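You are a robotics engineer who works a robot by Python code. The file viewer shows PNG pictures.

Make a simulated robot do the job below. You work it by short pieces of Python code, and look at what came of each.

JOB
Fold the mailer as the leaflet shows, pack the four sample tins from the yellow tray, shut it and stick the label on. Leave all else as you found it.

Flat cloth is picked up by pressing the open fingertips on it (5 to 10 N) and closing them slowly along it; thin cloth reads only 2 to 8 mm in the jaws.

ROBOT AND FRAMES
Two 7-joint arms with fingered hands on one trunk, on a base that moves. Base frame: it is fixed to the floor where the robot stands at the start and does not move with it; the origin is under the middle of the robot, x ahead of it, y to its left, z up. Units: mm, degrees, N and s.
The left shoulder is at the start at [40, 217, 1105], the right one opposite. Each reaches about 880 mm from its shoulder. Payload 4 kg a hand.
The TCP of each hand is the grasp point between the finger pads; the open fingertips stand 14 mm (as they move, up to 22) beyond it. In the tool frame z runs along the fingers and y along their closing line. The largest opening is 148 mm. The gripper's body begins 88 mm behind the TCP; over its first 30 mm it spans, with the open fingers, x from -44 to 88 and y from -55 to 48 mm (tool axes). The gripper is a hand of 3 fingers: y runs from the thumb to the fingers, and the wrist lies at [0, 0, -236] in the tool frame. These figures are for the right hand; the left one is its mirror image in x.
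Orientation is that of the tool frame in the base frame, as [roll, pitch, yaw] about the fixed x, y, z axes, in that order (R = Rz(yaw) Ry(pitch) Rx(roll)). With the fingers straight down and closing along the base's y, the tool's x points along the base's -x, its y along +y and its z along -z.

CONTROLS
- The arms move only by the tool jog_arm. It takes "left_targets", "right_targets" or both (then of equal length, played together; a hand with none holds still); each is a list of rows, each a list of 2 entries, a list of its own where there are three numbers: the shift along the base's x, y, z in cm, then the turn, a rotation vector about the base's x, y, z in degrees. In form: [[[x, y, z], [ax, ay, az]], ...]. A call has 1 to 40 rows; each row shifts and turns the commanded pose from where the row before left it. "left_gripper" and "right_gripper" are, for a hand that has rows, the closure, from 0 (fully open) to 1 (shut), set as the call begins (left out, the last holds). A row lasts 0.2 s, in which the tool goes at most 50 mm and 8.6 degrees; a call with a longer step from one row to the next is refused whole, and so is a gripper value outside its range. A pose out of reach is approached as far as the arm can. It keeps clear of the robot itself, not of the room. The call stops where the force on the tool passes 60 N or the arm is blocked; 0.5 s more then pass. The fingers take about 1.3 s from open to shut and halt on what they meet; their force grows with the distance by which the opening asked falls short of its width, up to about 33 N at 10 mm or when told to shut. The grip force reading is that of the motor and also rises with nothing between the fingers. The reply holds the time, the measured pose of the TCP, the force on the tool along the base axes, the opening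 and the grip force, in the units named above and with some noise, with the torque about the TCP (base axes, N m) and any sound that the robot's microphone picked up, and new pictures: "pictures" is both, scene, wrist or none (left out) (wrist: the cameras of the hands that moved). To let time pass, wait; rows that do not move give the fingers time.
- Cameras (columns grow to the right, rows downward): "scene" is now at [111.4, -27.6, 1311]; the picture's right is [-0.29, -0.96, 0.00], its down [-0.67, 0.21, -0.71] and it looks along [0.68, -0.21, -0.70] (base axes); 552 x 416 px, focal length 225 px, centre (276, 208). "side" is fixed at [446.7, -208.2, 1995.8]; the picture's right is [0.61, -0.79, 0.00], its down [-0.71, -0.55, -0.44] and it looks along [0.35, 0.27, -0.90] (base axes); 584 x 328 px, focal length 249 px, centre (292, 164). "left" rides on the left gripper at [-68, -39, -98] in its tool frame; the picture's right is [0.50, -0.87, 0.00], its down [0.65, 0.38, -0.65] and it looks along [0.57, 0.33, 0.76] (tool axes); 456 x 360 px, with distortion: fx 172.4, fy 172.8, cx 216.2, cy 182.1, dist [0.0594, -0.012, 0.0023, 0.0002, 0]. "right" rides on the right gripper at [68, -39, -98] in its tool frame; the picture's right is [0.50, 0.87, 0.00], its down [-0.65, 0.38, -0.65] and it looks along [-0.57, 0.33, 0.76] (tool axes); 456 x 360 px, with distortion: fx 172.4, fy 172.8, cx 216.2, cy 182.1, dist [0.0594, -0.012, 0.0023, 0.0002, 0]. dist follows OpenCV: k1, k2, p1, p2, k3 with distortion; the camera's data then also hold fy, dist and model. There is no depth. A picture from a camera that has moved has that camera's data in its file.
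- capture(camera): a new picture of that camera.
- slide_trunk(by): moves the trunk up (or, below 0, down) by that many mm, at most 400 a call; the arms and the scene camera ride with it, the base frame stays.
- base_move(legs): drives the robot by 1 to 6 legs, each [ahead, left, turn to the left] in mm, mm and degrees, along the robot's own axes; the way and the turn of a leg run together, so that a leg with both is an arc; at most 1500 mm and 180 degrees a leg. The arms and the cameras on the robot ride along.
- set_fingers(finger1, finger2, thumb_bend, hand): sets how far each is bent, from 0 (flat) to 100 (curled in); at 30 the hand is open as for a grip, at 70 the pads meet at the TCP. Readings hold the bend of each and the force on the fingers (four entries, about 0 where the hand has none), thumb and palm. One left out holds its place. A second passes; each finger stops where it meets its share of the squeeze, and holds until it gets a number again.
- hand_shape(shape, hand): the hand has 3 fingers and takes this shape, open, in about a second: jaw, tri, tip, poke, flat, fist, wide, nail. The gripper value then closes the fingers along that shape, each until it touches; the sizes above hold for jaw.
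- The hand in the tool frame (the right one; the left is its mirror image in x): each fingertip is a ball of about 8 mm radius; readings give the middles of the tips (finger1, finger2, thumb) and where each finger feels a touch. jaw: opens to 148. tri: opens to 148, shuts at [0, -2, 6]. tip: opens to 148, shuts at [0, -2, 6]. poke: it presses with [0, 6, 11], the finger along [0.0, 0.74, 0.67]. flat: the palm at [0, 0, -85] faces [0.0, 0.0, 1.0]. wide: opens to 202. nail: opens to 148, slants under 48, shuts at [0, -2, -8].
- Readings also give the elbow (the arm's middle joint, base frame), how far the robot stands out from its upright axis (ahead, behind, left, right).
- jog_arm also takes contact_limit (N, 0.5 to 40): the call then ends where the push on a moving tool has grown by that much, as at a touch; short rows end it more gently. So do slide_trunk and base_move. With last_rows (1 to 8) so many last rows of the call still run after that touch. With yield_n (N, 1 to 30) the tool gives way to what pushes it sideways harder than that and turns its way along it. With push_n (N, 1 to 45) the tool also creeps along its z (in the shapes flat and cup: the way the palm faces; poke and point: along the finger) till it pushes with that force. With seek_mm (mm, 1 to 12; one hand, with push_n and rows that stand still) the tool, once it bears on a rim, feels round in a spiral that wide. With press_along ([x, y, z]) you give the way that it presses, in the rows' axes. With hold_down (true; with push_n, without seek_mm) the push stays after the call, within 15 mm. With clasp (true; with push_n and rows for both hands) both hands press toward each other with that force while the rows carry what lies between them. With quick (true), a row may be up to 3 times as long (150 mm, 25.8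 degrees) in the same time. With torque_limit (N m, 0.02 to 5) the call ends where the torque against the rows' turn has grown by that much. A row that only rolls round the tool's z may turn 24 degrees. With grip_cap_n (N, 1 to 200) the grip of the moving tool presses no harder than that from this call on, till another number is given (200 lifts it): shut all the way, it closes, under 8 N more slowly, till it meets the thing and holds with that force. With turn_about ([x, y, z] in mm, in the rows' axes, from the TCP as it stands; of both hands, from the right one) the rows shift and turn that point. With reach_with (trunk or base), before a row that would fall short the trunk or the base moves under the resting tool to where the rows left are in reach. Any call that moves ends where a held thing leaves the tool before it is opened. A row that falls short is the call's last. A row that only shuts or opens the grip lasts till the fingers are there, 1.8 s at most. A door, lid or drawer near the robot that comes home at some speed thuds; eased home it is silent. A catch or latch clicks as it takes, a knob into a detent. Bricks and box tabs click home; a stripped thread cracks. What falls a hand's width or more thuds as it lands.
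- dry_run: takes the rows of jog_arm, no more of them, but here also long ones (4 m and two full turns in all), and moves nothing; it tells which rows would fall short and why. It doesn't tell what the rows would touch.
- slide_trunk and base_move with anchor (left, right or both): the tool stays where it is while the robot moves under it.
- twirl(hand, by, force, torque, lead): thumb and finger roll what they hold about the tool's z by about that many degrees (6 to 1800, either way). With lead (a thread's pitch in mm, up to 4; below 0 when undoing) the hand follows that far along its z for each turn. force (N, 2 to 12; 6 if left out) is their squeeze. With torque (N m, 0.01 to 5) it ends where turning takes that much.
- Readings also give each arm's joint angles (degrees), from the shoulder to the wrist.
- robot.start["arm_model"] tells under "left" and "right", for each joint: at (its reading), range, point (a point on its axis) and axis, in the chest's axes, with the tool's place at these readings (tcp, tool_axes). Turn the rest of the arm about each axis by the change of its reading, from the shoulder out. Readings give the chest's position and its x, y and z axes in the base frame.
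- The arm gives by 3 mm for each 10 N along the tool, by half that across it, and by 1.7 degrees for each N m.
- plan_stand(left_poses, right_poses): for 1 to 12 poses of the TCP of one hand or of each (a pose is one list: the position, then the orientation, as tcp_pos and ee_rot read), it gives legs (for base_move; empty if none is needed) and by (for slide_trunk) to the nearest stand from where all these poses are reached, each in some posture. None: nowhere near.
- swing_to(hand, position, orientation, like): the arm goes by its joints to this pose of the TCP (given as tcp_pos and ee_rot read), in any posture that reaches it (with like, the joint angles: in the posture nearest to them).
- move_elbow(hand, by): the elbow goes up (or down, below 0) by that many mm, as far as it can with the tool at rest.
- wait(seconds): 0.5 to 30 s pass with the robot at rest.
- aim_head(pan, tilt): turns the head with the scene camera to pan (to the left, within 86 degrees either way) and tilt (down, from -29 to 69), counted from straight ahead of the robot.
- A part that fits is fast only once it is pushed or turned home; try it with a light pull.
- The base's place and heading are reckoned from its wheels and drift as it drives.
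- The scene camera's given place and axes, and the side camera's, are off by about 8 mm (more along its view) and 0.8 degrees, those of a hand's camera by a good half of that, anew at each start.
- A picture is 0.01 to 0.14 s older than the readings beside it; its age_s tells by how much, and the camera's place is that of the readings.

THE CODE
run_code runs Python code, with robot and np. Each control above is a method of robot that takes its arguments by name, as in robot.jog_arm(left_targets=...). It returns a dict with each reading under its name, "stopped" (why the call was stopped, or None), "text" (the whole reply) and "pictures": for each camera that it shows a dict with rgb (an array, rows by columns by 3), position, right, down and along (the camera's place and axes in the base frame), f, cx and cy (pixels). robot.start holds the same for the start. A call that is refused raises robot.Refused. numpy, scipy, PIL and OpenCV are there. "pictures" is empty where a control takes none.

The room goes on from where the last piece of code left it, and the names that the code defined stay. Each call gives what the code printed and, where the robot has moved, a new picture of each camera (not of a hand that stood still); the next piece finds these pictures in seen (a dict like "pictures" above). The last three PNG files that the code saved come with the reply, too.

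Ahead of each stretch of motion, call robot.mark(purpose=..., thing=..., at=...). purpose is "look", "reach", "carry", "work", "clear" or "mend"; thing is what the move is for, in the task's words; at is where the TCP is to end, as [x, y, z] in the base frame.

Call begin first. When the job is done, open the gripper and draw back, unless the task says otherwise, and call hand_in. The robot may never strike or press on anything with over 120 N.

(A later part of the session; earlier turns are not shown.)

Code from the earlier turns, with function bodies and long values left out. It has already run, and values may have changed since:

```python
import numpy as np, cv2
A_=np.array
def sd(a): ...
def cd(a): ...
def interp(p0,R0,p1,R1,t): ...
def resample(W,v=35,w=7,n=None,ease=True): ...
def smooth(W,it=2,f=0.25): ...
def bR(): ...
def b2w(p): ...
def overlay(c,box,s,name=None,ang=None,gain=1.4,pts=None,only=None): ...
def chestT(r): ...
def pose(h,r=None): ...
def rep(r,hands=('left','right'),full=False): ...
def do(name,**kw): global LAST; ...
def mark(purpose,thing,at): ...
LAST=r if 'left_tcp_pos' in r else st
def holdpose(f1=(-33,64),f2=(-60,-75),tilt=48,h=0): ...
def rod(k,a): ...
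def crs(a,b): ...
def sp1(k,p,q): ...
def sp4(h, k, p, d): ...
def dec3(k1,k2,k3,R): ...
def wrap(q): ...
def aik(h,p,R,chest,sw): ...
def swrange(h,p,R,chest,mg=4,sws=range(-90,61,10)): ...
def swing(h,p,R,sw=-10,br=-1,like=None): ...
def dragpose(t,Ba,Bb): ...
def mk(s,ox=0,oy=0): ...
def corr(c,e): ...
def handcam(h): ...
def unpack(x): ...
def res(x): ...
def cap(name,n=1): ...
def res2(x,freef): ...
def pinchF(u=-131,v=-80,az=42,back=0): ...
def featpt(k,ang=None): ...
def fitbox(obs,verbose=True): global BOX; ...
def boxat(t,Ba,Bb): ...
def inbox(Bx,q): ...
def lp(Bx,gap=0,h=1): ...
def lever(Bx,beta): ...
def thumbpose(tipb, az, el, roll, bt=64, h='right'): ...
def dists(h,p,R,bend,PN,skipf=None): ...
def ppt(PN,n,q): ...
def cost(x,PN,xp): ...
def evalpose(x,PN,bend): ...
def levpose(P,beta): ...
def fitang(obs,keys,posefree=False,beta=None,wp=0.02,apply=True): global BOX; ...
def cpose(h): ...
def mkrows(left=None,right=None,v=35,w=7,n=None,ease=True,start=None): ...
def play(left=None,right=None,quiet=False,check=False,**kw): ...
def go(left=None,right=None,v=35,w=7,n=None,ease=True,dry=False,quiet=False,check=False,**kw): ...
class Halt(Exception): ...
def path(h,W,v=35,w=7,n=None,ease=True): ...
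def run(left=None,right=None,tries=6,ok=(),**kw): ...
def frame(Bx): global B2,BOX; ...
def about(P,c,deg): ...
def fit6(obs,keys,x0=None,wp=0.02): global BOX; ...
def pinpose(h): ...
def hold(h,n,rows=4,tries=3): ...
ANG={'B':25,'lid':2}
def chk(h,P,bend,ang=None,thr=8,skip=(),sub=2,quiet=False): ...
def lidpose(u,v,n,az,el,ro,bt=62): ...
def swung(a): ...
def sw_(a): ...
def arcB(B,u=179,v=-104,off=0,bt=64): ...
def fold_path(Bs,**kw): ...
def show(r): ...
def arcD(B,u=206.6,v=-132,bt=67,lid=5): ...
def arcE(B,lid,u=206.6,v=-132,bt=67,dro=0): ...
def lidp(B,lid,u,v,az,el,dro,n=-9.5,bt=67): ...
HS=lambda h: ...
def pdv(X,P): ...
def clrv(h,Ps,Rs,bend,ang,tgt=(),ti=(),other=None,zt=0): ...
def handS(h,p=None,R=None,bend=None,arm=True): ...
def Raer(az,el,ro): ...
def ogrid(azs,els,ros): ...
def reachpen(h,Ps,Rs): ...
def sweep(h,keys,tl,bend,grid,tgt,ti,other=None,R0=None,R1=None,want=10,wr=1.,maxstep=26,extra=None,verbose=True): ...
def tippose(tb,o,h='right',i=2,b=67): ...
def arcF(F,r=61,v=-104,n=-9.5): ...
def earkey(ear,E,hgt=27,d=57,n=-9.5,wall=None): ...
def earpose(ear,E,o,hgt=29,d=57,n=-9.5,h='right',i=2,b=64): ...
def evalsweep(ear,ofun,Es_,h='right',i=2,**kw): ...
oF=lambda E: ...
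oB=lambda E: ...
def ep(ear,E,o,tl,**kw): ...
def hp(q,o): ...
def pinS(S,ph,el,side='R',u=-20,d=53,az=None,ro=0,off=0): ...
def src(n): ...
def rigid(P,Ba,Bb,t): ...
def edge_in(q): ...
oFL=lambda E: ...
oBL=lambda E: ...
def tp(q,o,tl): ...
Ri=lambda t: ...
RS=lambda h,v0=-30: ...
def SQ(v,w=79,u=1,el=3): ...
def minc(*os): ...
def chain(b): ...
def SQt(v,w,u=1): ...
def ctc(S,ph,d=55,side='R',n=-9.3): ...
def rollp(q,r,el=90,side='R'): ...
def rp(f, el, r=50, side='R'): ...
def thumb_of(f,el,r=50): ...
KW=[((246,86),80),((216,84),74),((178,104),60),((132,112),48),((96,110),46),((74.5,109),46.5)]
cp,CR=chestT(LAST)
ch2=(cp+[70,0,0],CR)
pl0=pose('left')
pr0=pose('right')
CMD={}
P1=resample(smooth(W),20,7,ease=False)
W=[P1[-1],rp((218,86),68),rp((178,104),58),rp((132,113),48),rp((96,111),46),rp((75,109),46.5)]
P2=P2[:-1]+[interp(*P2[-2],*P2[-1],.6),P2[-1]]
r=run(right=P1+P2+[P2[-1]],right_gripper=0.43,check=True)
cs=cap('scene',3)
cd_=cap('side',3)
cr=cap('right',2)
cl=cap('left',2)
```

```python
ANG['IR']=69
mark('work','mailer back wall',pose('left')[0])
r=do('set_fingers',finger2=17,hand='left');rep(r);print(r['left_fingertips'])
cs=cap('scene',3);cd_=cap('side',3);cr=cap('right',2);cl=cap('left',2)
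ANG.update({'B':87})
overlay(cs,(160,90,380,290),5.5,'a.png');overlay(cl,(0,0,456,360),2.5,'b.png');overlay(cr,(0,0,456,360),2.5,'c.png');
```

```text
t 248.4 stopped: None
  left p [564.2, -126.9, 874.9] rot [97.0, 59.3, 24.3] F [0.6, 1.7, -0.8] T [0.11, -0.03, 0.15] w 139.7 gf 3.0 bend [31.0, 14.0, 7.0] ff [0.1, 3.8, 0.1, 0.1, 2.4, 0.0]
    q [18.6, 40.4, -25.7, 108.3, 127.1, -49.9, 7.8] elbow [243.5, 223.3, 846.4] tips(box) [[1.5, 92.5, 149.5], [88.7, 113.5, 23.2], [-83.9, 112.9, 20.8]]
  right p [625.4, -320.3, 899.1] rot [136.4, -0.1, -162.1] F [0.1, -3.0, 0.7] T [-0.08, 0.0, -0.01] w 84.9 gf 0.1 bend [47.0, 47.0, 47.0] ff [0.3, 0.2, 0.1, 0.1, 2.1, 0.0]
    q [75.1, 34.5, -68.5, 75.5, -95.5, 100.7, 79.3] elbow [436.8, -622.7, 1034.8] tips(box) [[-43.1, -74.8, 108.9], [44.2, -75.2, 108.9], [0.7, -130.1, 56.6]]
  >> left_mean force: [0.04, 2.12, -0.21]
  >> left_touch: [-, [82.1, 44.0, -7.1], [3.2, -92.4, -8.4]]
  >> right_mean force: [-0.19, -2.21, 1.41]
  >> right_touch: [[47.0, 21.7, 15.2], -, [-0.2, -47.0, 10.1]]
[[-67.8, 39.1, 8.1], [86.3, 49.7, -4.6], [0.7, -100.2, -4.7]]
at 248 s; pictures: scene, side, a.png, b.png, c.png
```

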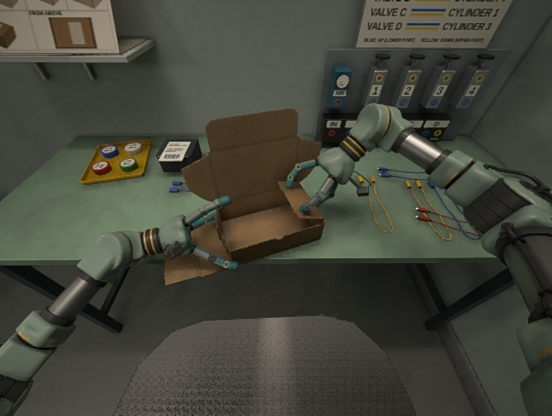

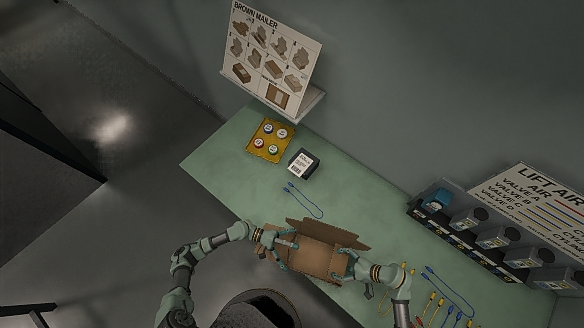

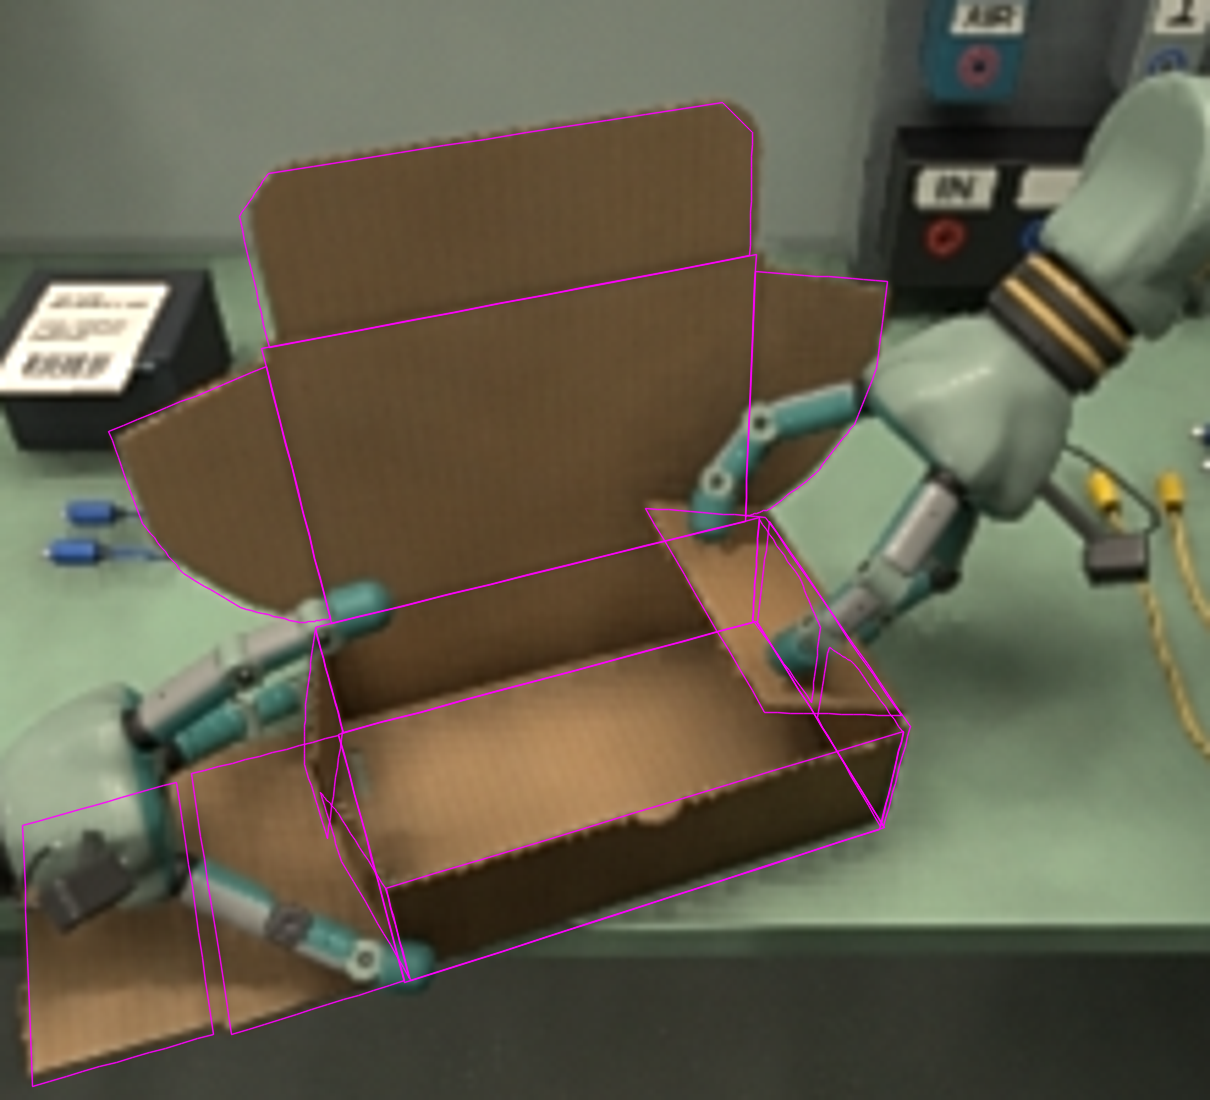

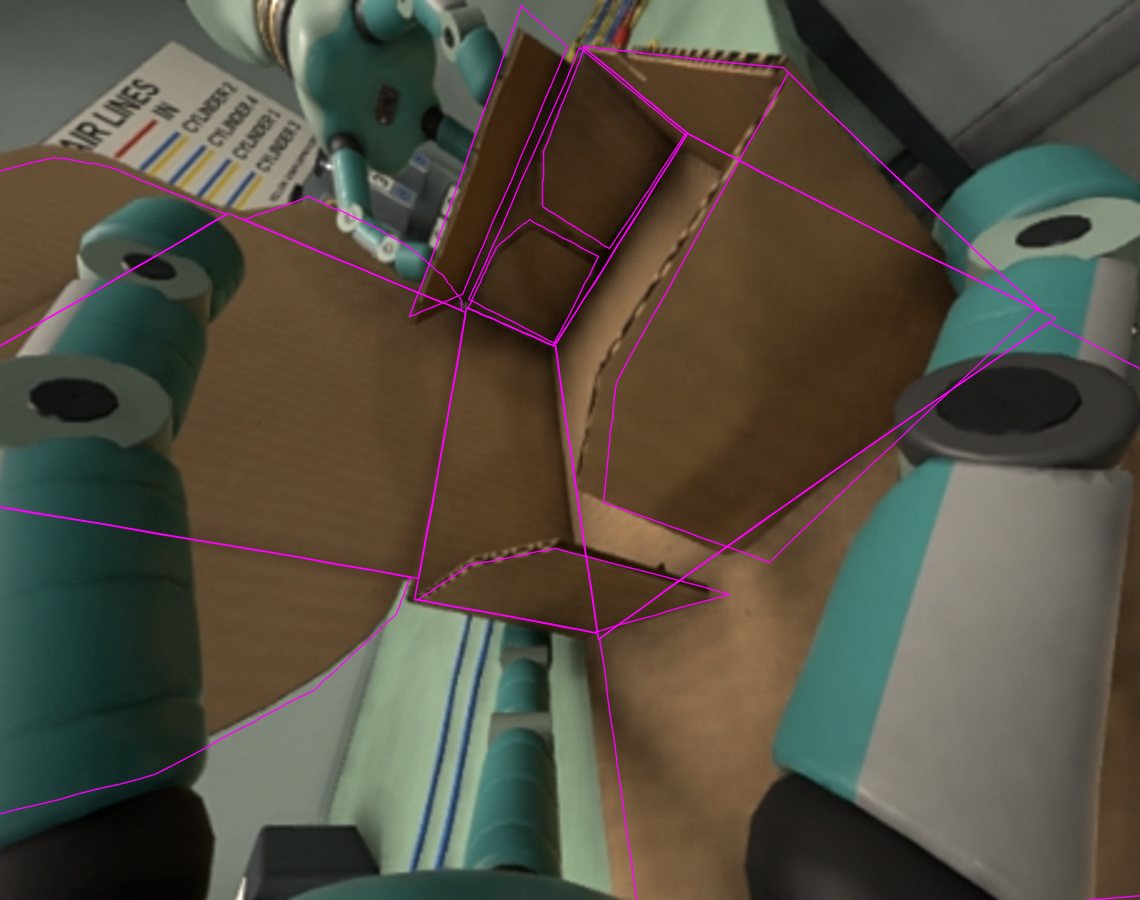

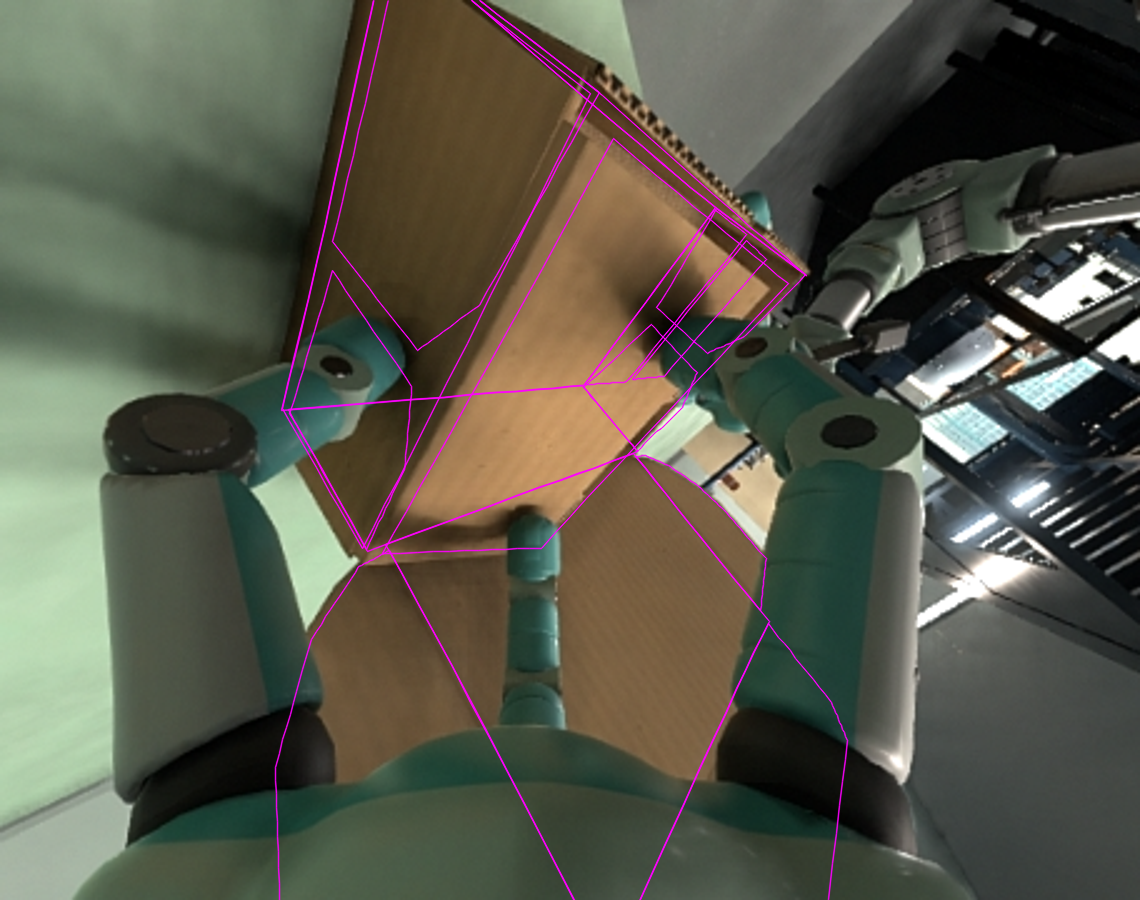

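```python
def tq(t,el,r,side='R'):  # pose from the thumb tip (|v|,w)
    s=-1 if side=='R' else 1;R=Raer(90 if side=='R' else -90,el,0);return b2w([0,s*t[0],t[1]])-R@A_([0,-r,6.]),R
W=[tq((130,np.interp(e,[46,82],[57,55])),e,50) for e in (52,58,64,70,76,82)]
P=path('right',W,v=12,w=6.5,ease=False)
mark('work','mailer right inner wall',tq((130,28),90,18)[0])
r=run(right=P,check=True)
P=[tq((134,50),86,36),tq((132,44),90,36),tq((131,40),90,36),tq((131,40),90,36)]
r=run(right=P,right_gripper=0.62,check=True);rep(r,['left']);print(r['right_fingertips'])
ANG.update({'IR':145})
cs=cap('scene',3);cr=cap('right',2);cl=cap('left',2)
overlay(cs,(160,90,380,290),5.5,'a.png');overlay(cl,(130,0,330,180),5,'b.png',gain=2,ang=False);overlay(cr,(0,0,456,360),2.5,'c.png');
```

```text
t 250.1 stopped: None
  right p [621.7, -304.0, 871.6] rot [171.8, -0.2, -162.2] F [1.4, -2.6, 2.5] T [-0.08, 0.03, -0.01] w 84.9 gf 0.1 bend [47.0, 47.0, 47.0] ff [0.4, 0.7, 0.1, 0.0, 2.1, 0.0]
    q [87.8, 25.6, -86.3, 87.3, -119.5, 105.3, 100.2] elbow [466.0, -571.3, 1095.4] tips(box) [[-41.5, -54.9, 66.1], [45.2, -56.2, 67.2], [2.1, -130.3, 55.3]]
  >> left_touch: [-, [82.9, 44.0, -7.2], [2.7, -92.2, -8.2]]
  >> right_touch: [[46.9, 22.4, 15.0], [-46.9, 22.2, 15.2], [0.2, -44.0, 6.8]]
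  >> right joints allow a turn about the tool's z of: [90.0, -270.0]
   cmd-meas right [-1.9 -1.2 -0.7] 0.3
t 251.4 stopped: None
  right p [627.0, -319.8, 850.4] rot [-179.6, -0.1, -162.3] F [1.9, -6.4, 1.8] T [0.0, -0.02, 0.01] w 79.0 gf 27.4 bend [71.0, 71.0, 39.0] ff [0.9, 1.8, 0.1, 0.0, 7.2, 0.0]
    q [88.8, 23.8, -91.8, 87.7, -125.1, 106.4, 102.2] elbow [471.7, -553.2, 1099.0] tips(box) [[-6.4, -91.2, 47.8], [10.3, -90.0, 48.4], [2.5, -125.4, 42.9]]
  >> left_touch: [-, [79.0, 41.7, -10.8], [2.1, -95.7, -8.7]]
  >> right_touch: [[8.8, 1.0, 8.2], [-6.5, 1.7, 8.6], [-0.6, -21.8, 4.7]]
  >> right joints allow a turn about the tool's z of: [90.0, -280.0]
   cmd-meas right [-3.   1.6 -1.4] 0.5
t 251.4 stopped: None
  left p [564.9, -126.2, 875.0] rot [97.6, 59.3, 24.4] F [-2.3, 4.5, 0.4] T [0.17, 0.07, -0.02] w 142.2 gf 3.2 bend [31.0, 15.0, 7.0] ff [0.0, 2.5, 0.0, 0.0, 3.3, 0.1]
    q [18.9, 40.7, -25.9, 108.2, 127.5, -50.4, 8.0] elbow [246.7, 225.7, 844.6] tips(box) [[2.3, 92.5, 149.5], [88.4, 112.3, 23.3], [-84.1, 115.1, 20.5]]
  >> left_touch: [-, [79.0, 41.7, -10.8], [2.1, -95.7, -8.7]]
  >> right_touch: [[8.8, 1.0, 8.2], [-6.5, 1.7, 8.6], [-0.6, -21.8, 4.7]]
  >> right joints allow a turn about the tool's z of: [90.0, -280.0]
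[[8.8, 6.2, -0.4], [-7.9, 7.5, -1.1], [-0.3, -27.9, 4.7]]
at 252 s; pictures: scene, right, side, a.png, b.png, c.png
```

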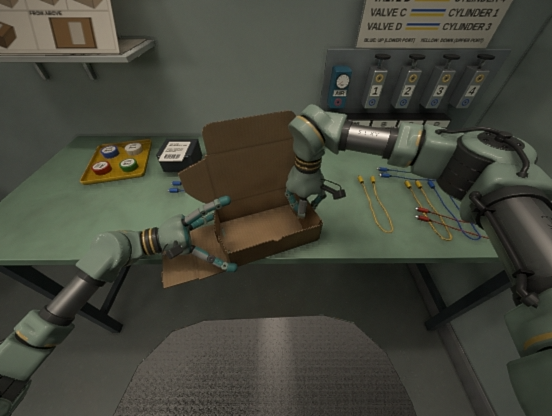

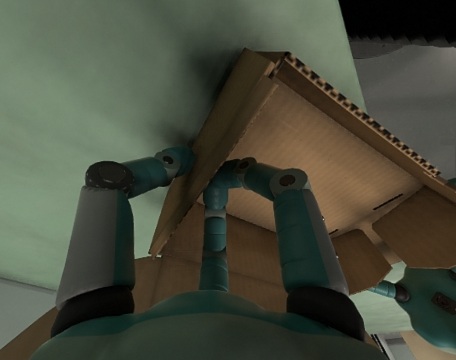

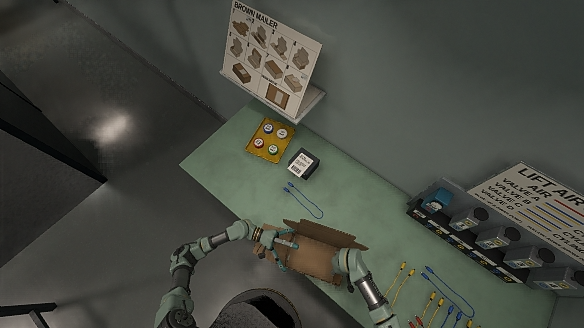

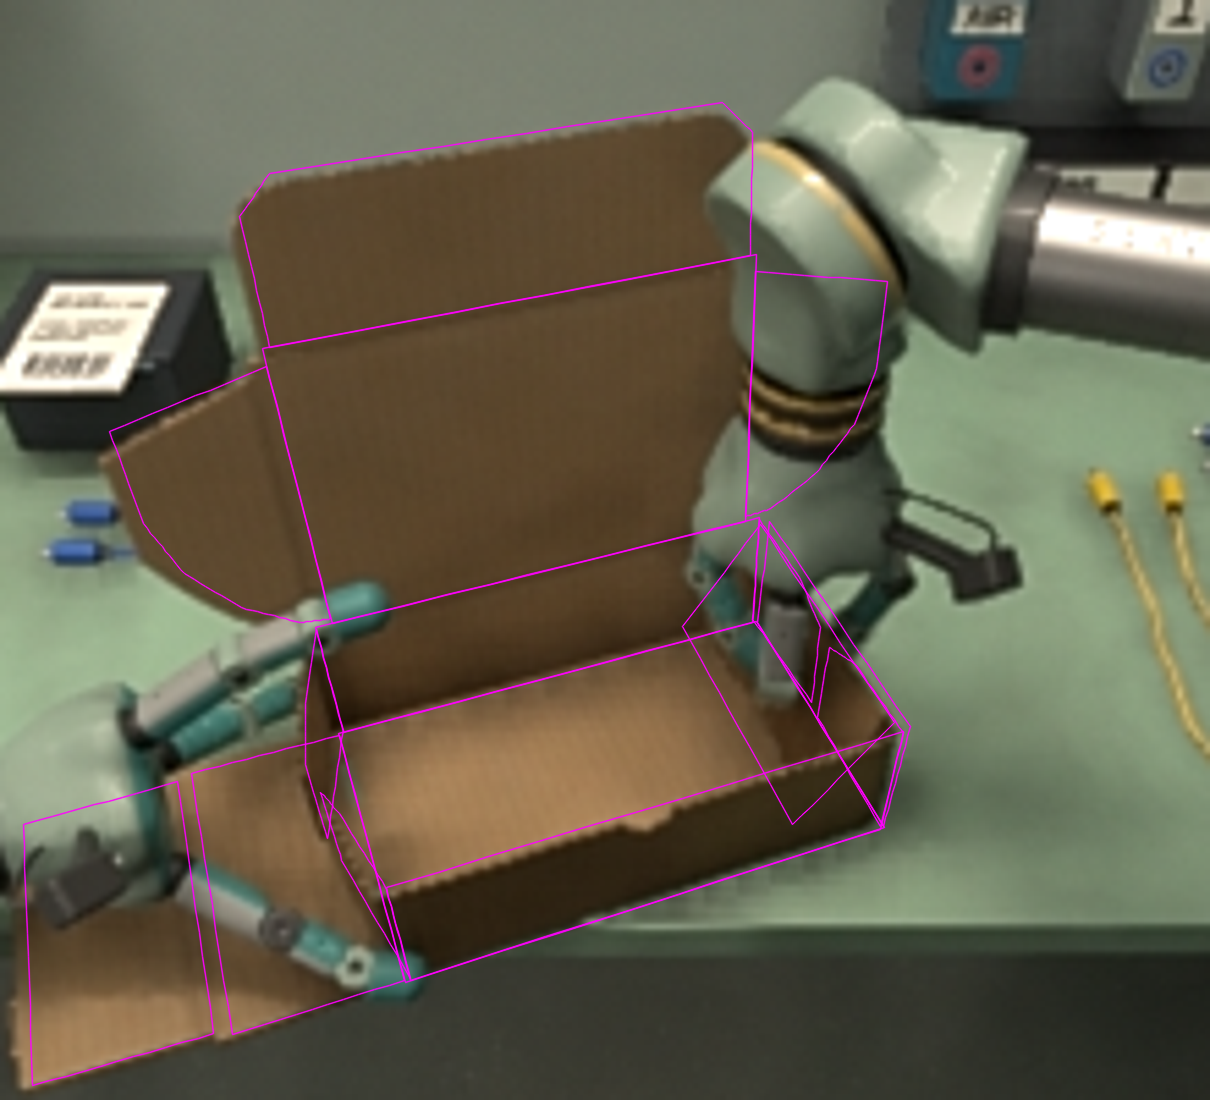

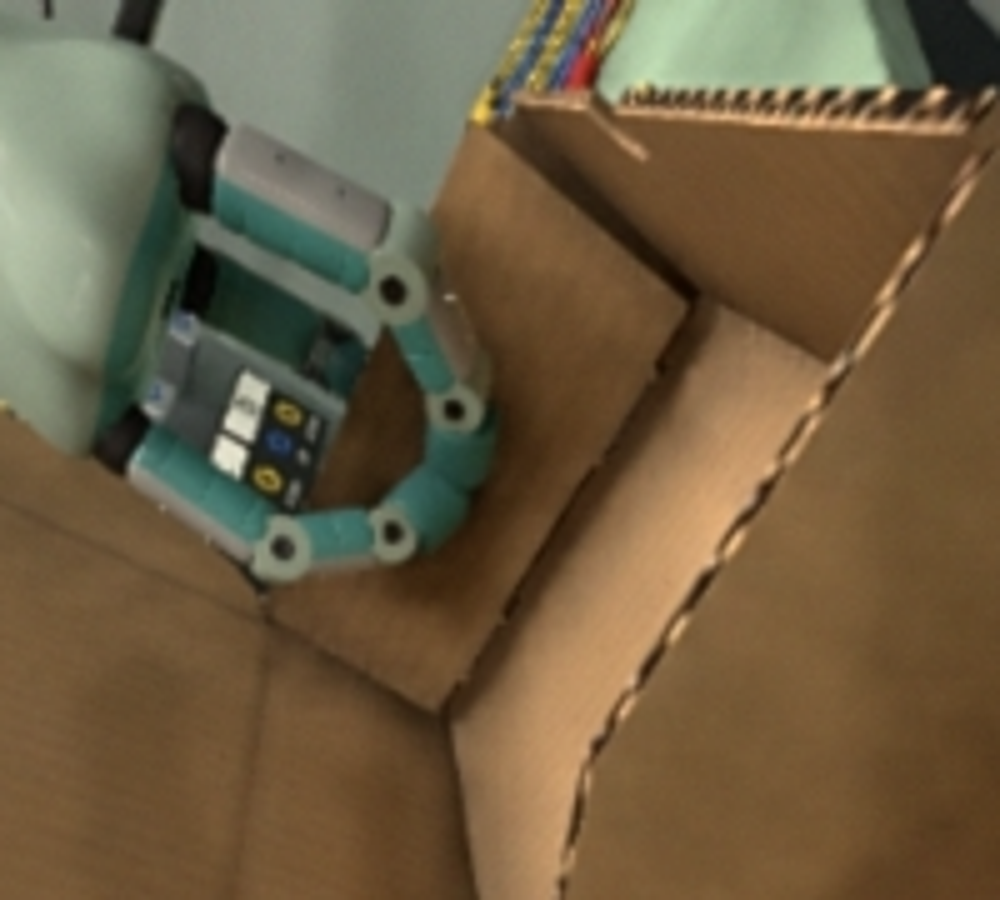

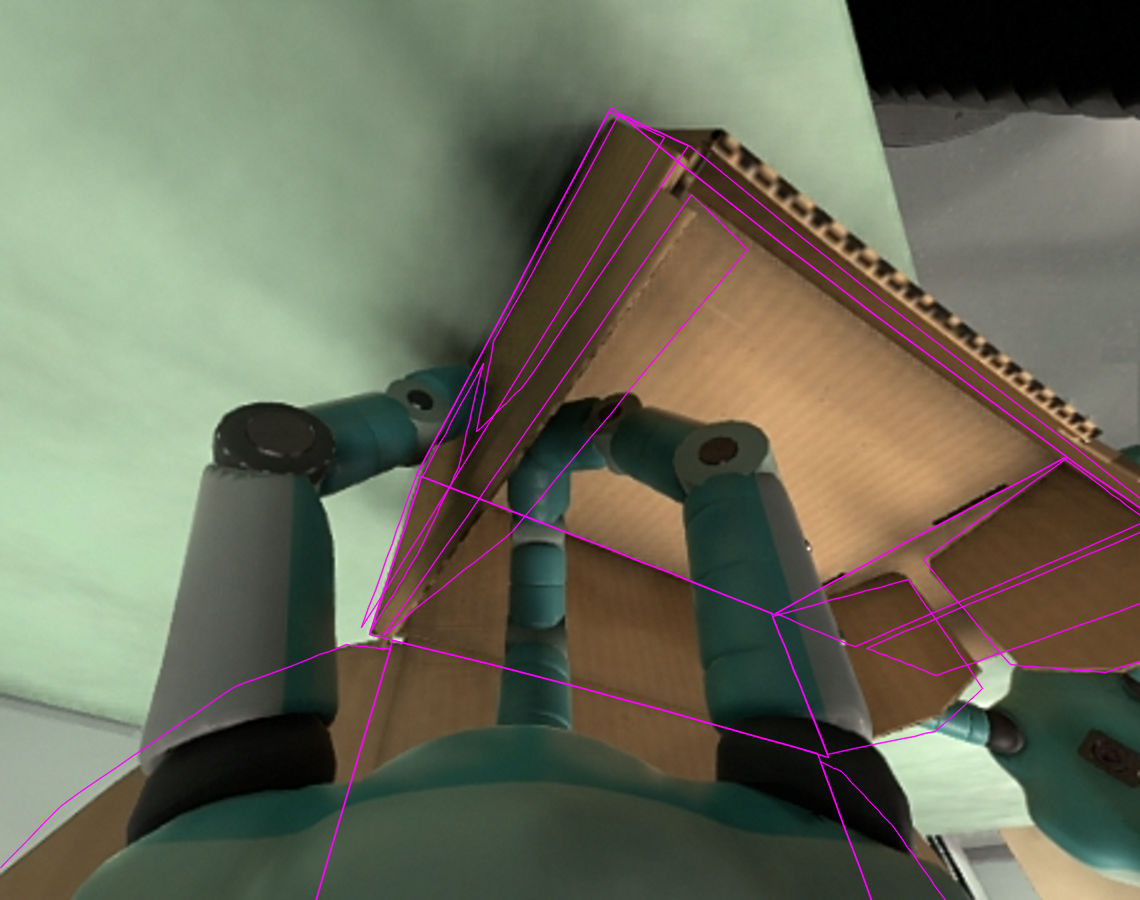

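```python
p,R=pose('right');CMD['right']=cpose('right');pc=CMD['right'][0]
D=lambda dv,dw:(pc+bR()@A_([0,dv,dw]),CMD['right'][1] if CMD.get('right') else R)
P=[D(-4,-5),D(-8,-11),D(-11,-16),D(-14,-17),D(-16,-17),D(-16,-17),D(-16,-17)]
r=run(right=P,right_gripper=1.0,grip_cap_n=10,check=True);rep(r,['left']);print(r['right_fingertips'])
ANG.update({'IR':178})
cs=cap('scene',3);cr=cap('right',2);cl=cap('left',2)
overlay(cs,(160,90,380,290),5.5,'a.png');overlay(cl,(130,0,330,180),5,'b.png',gain=2,ang=False);overlay(cr,(0,0,456,360),2.5,'c.png',ang=False);
```

```text
t 253.6 stopped: None
  right p [630.4, -330.8, 836.9] rot [-179.9, 0.0, -162.0] F [0.3, 2.8, 9.3] T [-0.02, 0.03, 0.0] w 26.5 gf 10.3 bend [71.0, 71.0, 63.0] ff [6.3, 6.1, 0.0, 0.0, 6.8, 0.1]
    q [87.5, 25.1, -92.1, 87.0, -125.4, 104.8, 101.0] elbow [466.1, -564.9, 1089.6] tips(box) [[-4.5, -100.5, 33.3], [8.6, -100.5, 32.9], [2.4, -127.5, 30.8]]
  >> left_mean force: [0.02, 0.54, -0.06]
  >> left_touch: [-, [79.2, 41.5, -11.2], [3.3, -94.2, -9.7]]
  >> right_mean force: [-0.59, 2.54, 8.93]
  >> right_touch: [[6.0, 3.2, 5.0], [-6.4, 3.4, 5.5], [-0.1, -12.1, 2.7]]
  >> right joints allow a turn about the tool's z of: [90.0, -280.0]
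   cmd-meas right [-1.4 -2.6 -4.9] 0.1
t 253.6 stopped: None
  left p [564.3, -127.4, 875.5] rot [96.8, 59.3, 23.8] F [-0.1, 0.3, -0.8] T [0.03, 0.02, -0.05] w 141.8 gf 2.8 bend [31.0, 15.0, 7.0] ff [0.0, 3.0, 0.0, 0.0, 3.1, 0.1]
    q [18.8, 40.2, -25.8, 108.0, 127.5, -50.3, 7.7] elbow [245.7, 223.4, 843.9] tips(box) [[1.3, 92.1, 150.1], [87.5, 111.1, 23.8], [-85.0, 113.6, 20.9]]
  >> left_mean force: [0.02, 0.54, -0.06]
  >> left_touch: [-, [79.2, 41.5, -11.2], [3.3, -94.2, -9.7]]
  >> right_mean force: [-0.59, 2.54, 8.93]
  >> right_touch: [[6.0, 3.2, 5.0], [-6.4, 3.4, 5.5], [-0.1, -12.1, 2.7]]
  >> right joints allow a turn about the tool's z of: [90.0, -280.0]
[[6.7, 8.5, 0.6], [-6.4, 8.4, 1.0], [-0.2, -18.5, 3.1]]
at 254 s; pictures: scene, right, side, a.png, b.png, c.png
```

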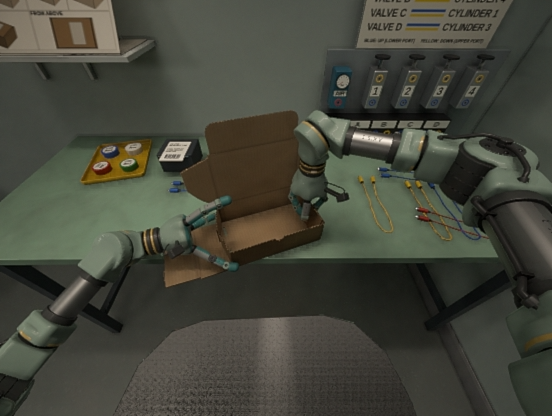

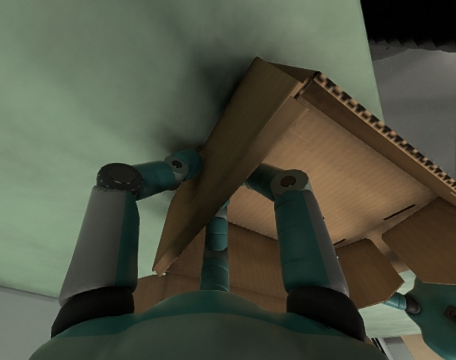

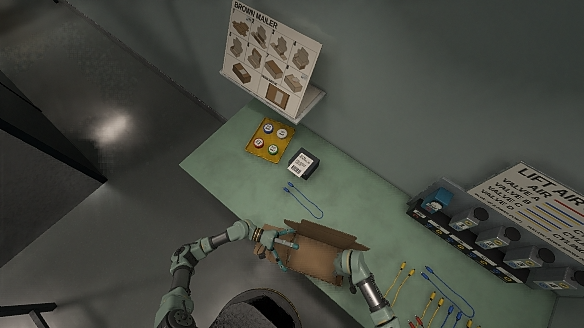

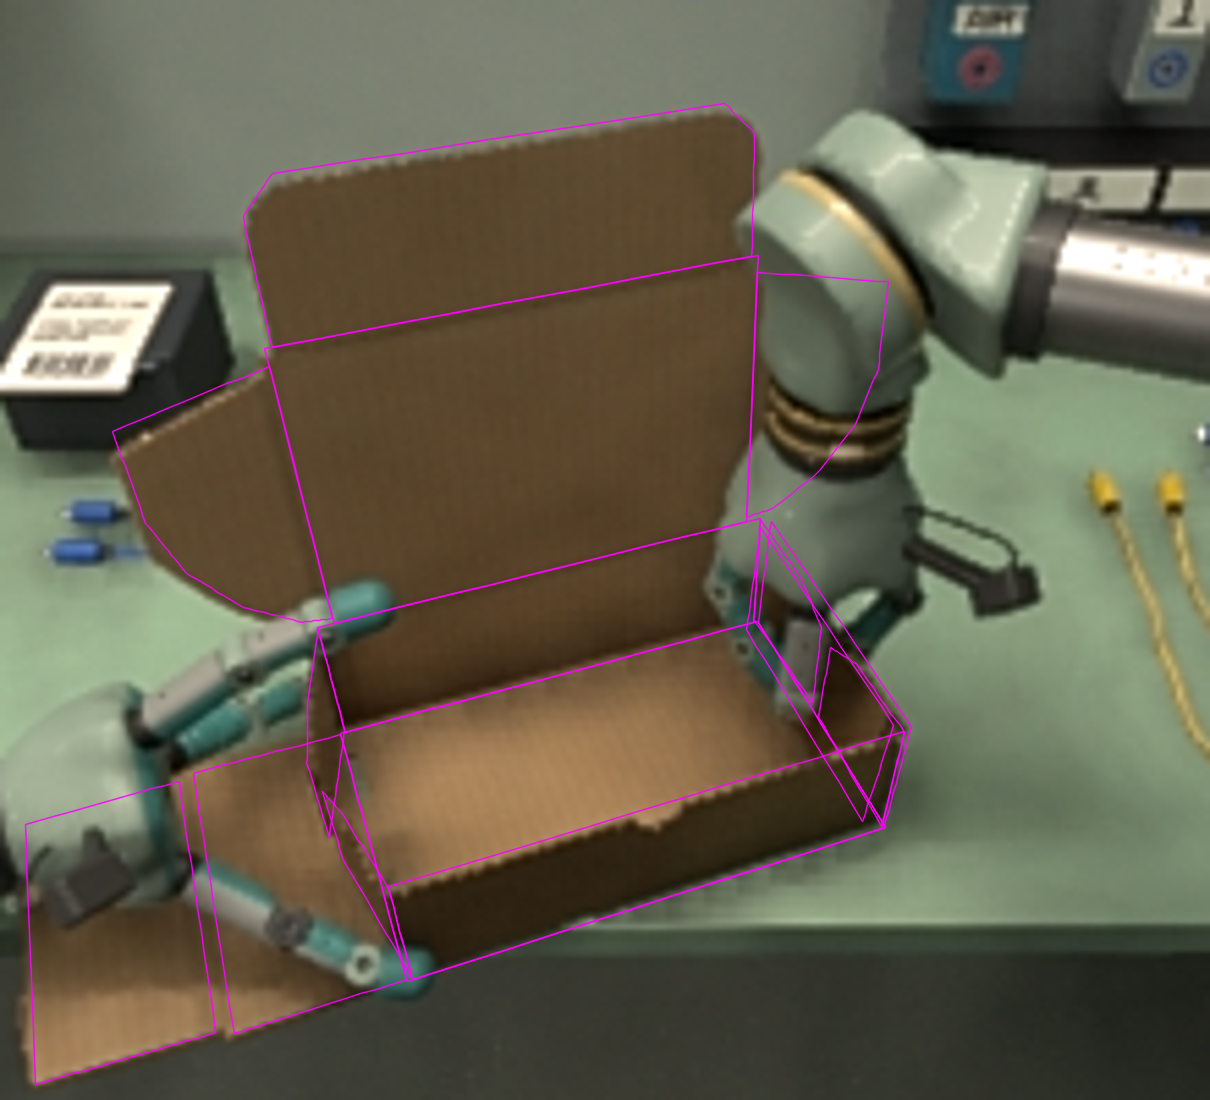

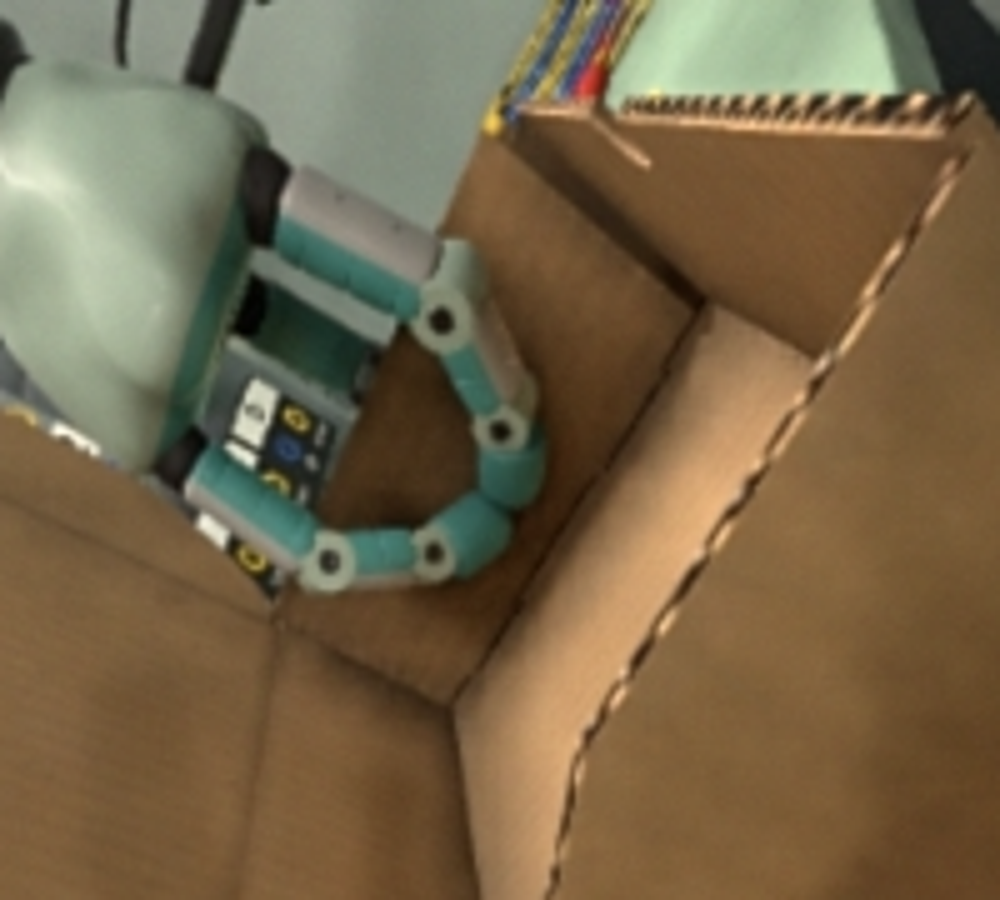

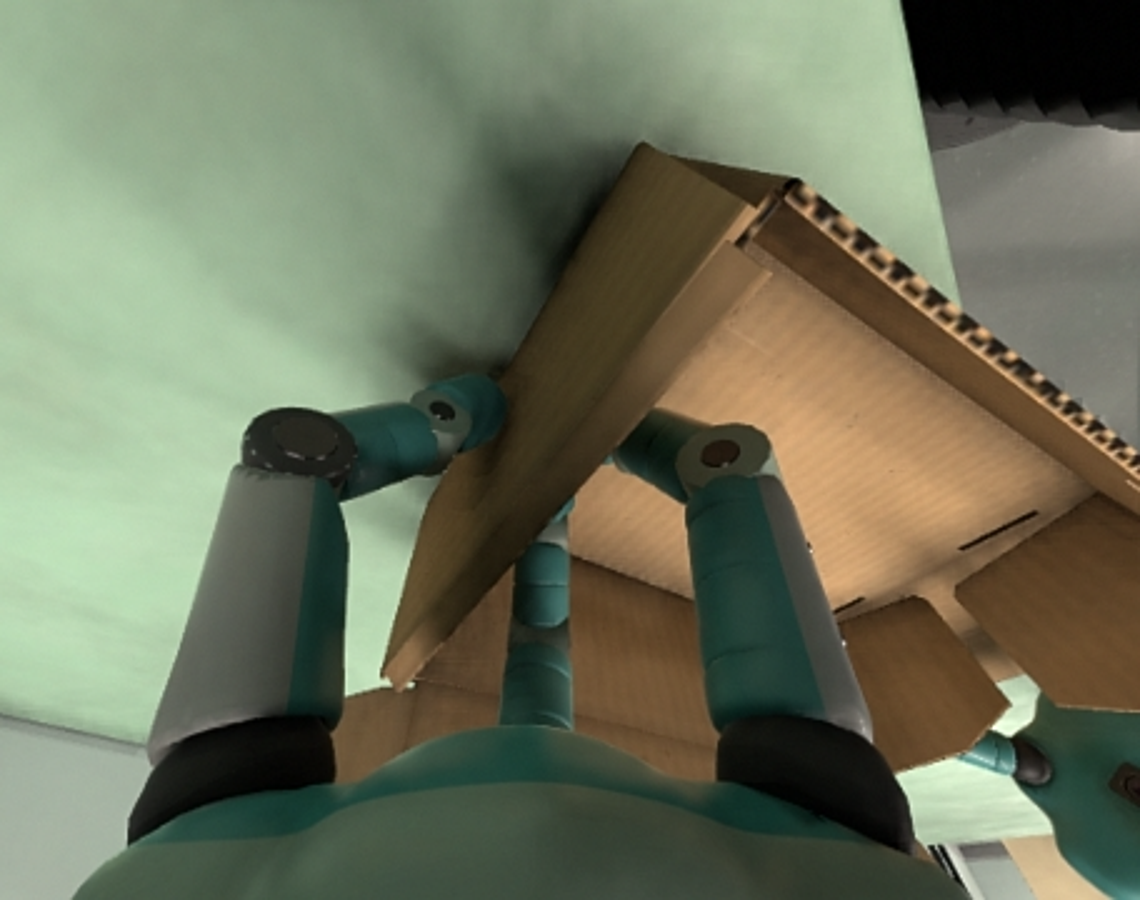

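```python
pc,Rc=cpose('right')
D=lambda dv,dw:(pc+bR()@A_([0,dv,dw]),Rc)
r=run(right=[D(0,3.5)]*5,right_gripper=1.0,grip_cap_n=28);print(r['right_fingertips'],[k for k in r if 'sound' in k or 'heard' in k])
cl=cap('left',3);overlay(cl,(190,10,300,160),7,'b.png',gain=2,ang=False);
```

```text
t 254.6 stopped: None
  right p [630.3, -334.7, 835.2] rot [-179.9, -0.1, -162.2] F [1.0, -1.3, 2.8] T [0.02, -0.01, 0.01] w 22.9 gf 27.2 bend [72.0, 72.0, 64.0] ff [0.1, 0.0, 0.1, 0.0, 24.1, 0.1]
    q [87.5, 25.2, -92.1, 87.2, -125.3, 104.9, 101.0] elbow [468.5, -561.7, 1092.2] tips(box) [[-3.9, -105.5, 31.4], [5.5, -105.3, 31.1], [1.4, -128.4, 28.9]]
  >> left_mean force: [-0.2, 0.35, -0.01]
  >> left_touch: [-, [78.7, 42.0, -10.3], [2.5, -95.5, -8.5]]
  >> right_mean force: [1.07, -0.25, 2.84]
  >> right_touch: [-, -, [0.1, -11.2, 3.2]]
  >> right joints allow a turn about the tool's z of: [90.0, -280.0]
   cmd-meas right [-1.3  1.3  0.3] 0.2
[[4.8, 7.1, 0.8], [-4.6, 7.3, 1.1], [-0.6, -15.8, 3.3]] []
at 255 s; pictures: scene, right, side, b.png
```

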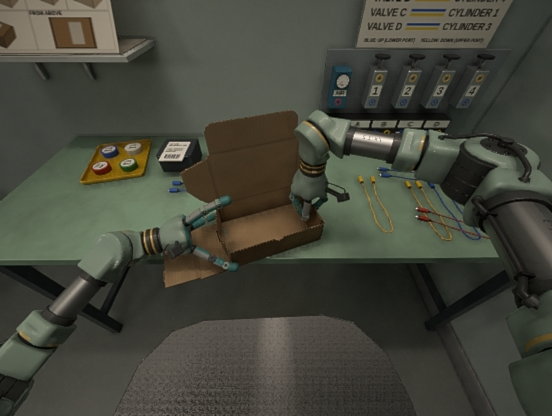

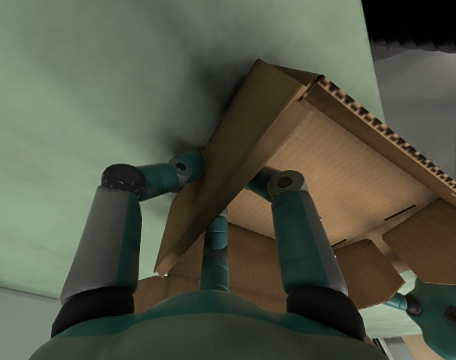

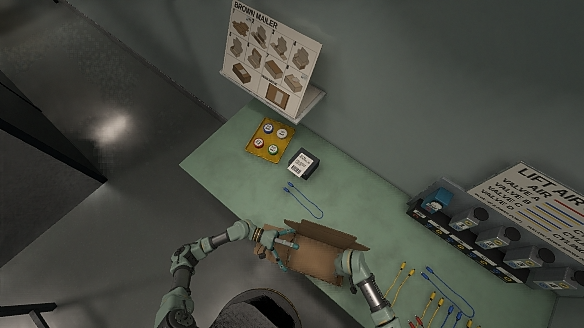

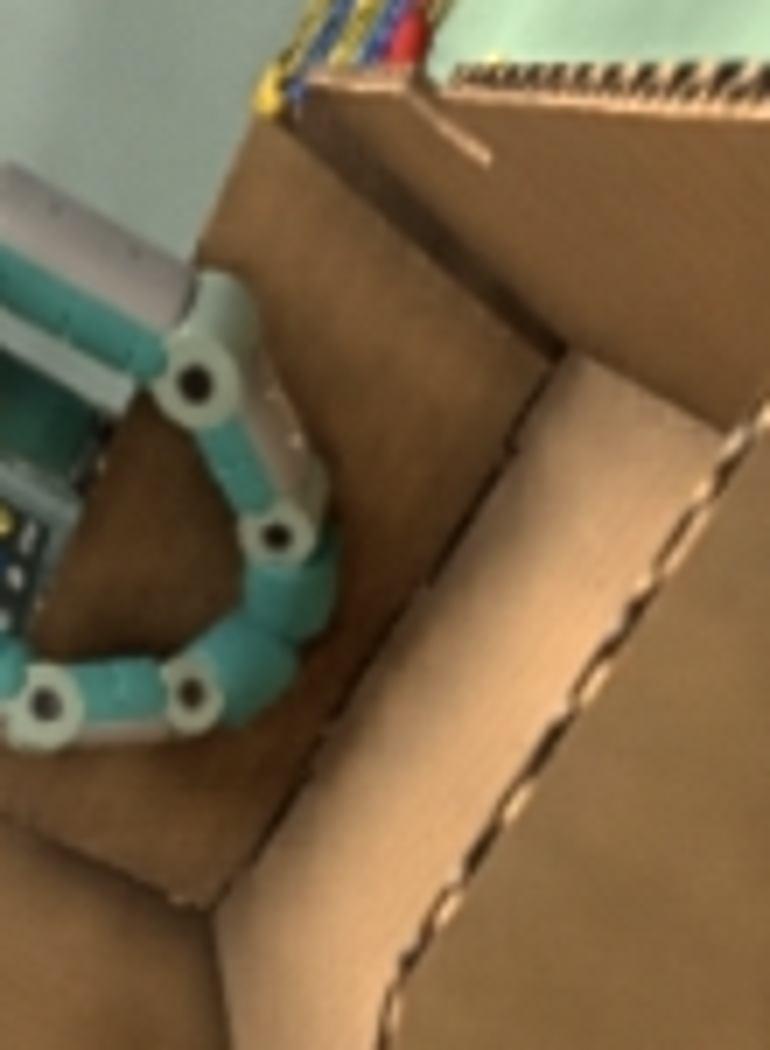

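```python
pc,Rc=cpose('right')
r=run(right=[D(0,-4),D(0,-8),D(0,-12),D(0,-16),D(0,-16),D(0,-16)],grip_cap_n=30);print(r['right_fingertips'])
cl=cap('left',3);overlay(cl,(190,10,300,160),7,'b.png',gain=2,ang=False);print([l for l in r['text'].split('\n') if 'sound' in l or 'click' in l or 'micro' in l])
```

```text
t 255.9 stopped: None
  right p [630.3, -334.5, 833.0] rot [-179.8, 0.5, -162.2] F [-2.6, -6.8, 27.2] T [-0.14, -0.01, -0.02] w 23.0 gf 30.0 bend [72.0, 72.0, 64.0] ff [0.0, 0.0, 0.0, 0.0, 31.4, 0.0]
    q [87.0, 25.2, -92.1, 86.8, -125.8, 104.2, 101.1] elbow [467.4, -564.9, 1086.6] tips(box) [[-3.6, -107.2, 29.5], [5.8, -107.4, 29.9], [0.5, -126.3, 28.6]]
  >> left_mean force: [0.4, 0.91, 0.2]
  >> left_touch: [-, [80.1, 43.0, -11.4], [2.6, -94.6, -9.0]]
  >> right_mean force: [-1.31, -5.77, 27.28]
  >> right_touch: [-, -, [-0.3, -8.7, 2.1]]
  >> right joints allow a turn about the tool's z of: [90.0, -280.0]
   cmd-meas right [ -1.3   1.1 -13.5] 0.6
[[4.6, 5.2, 0.4], [-4.8, 5.1, 0.1], [0.4, -13.9, 1.4]]
[]
at 256 s; pictures: scene, side, b.png
```

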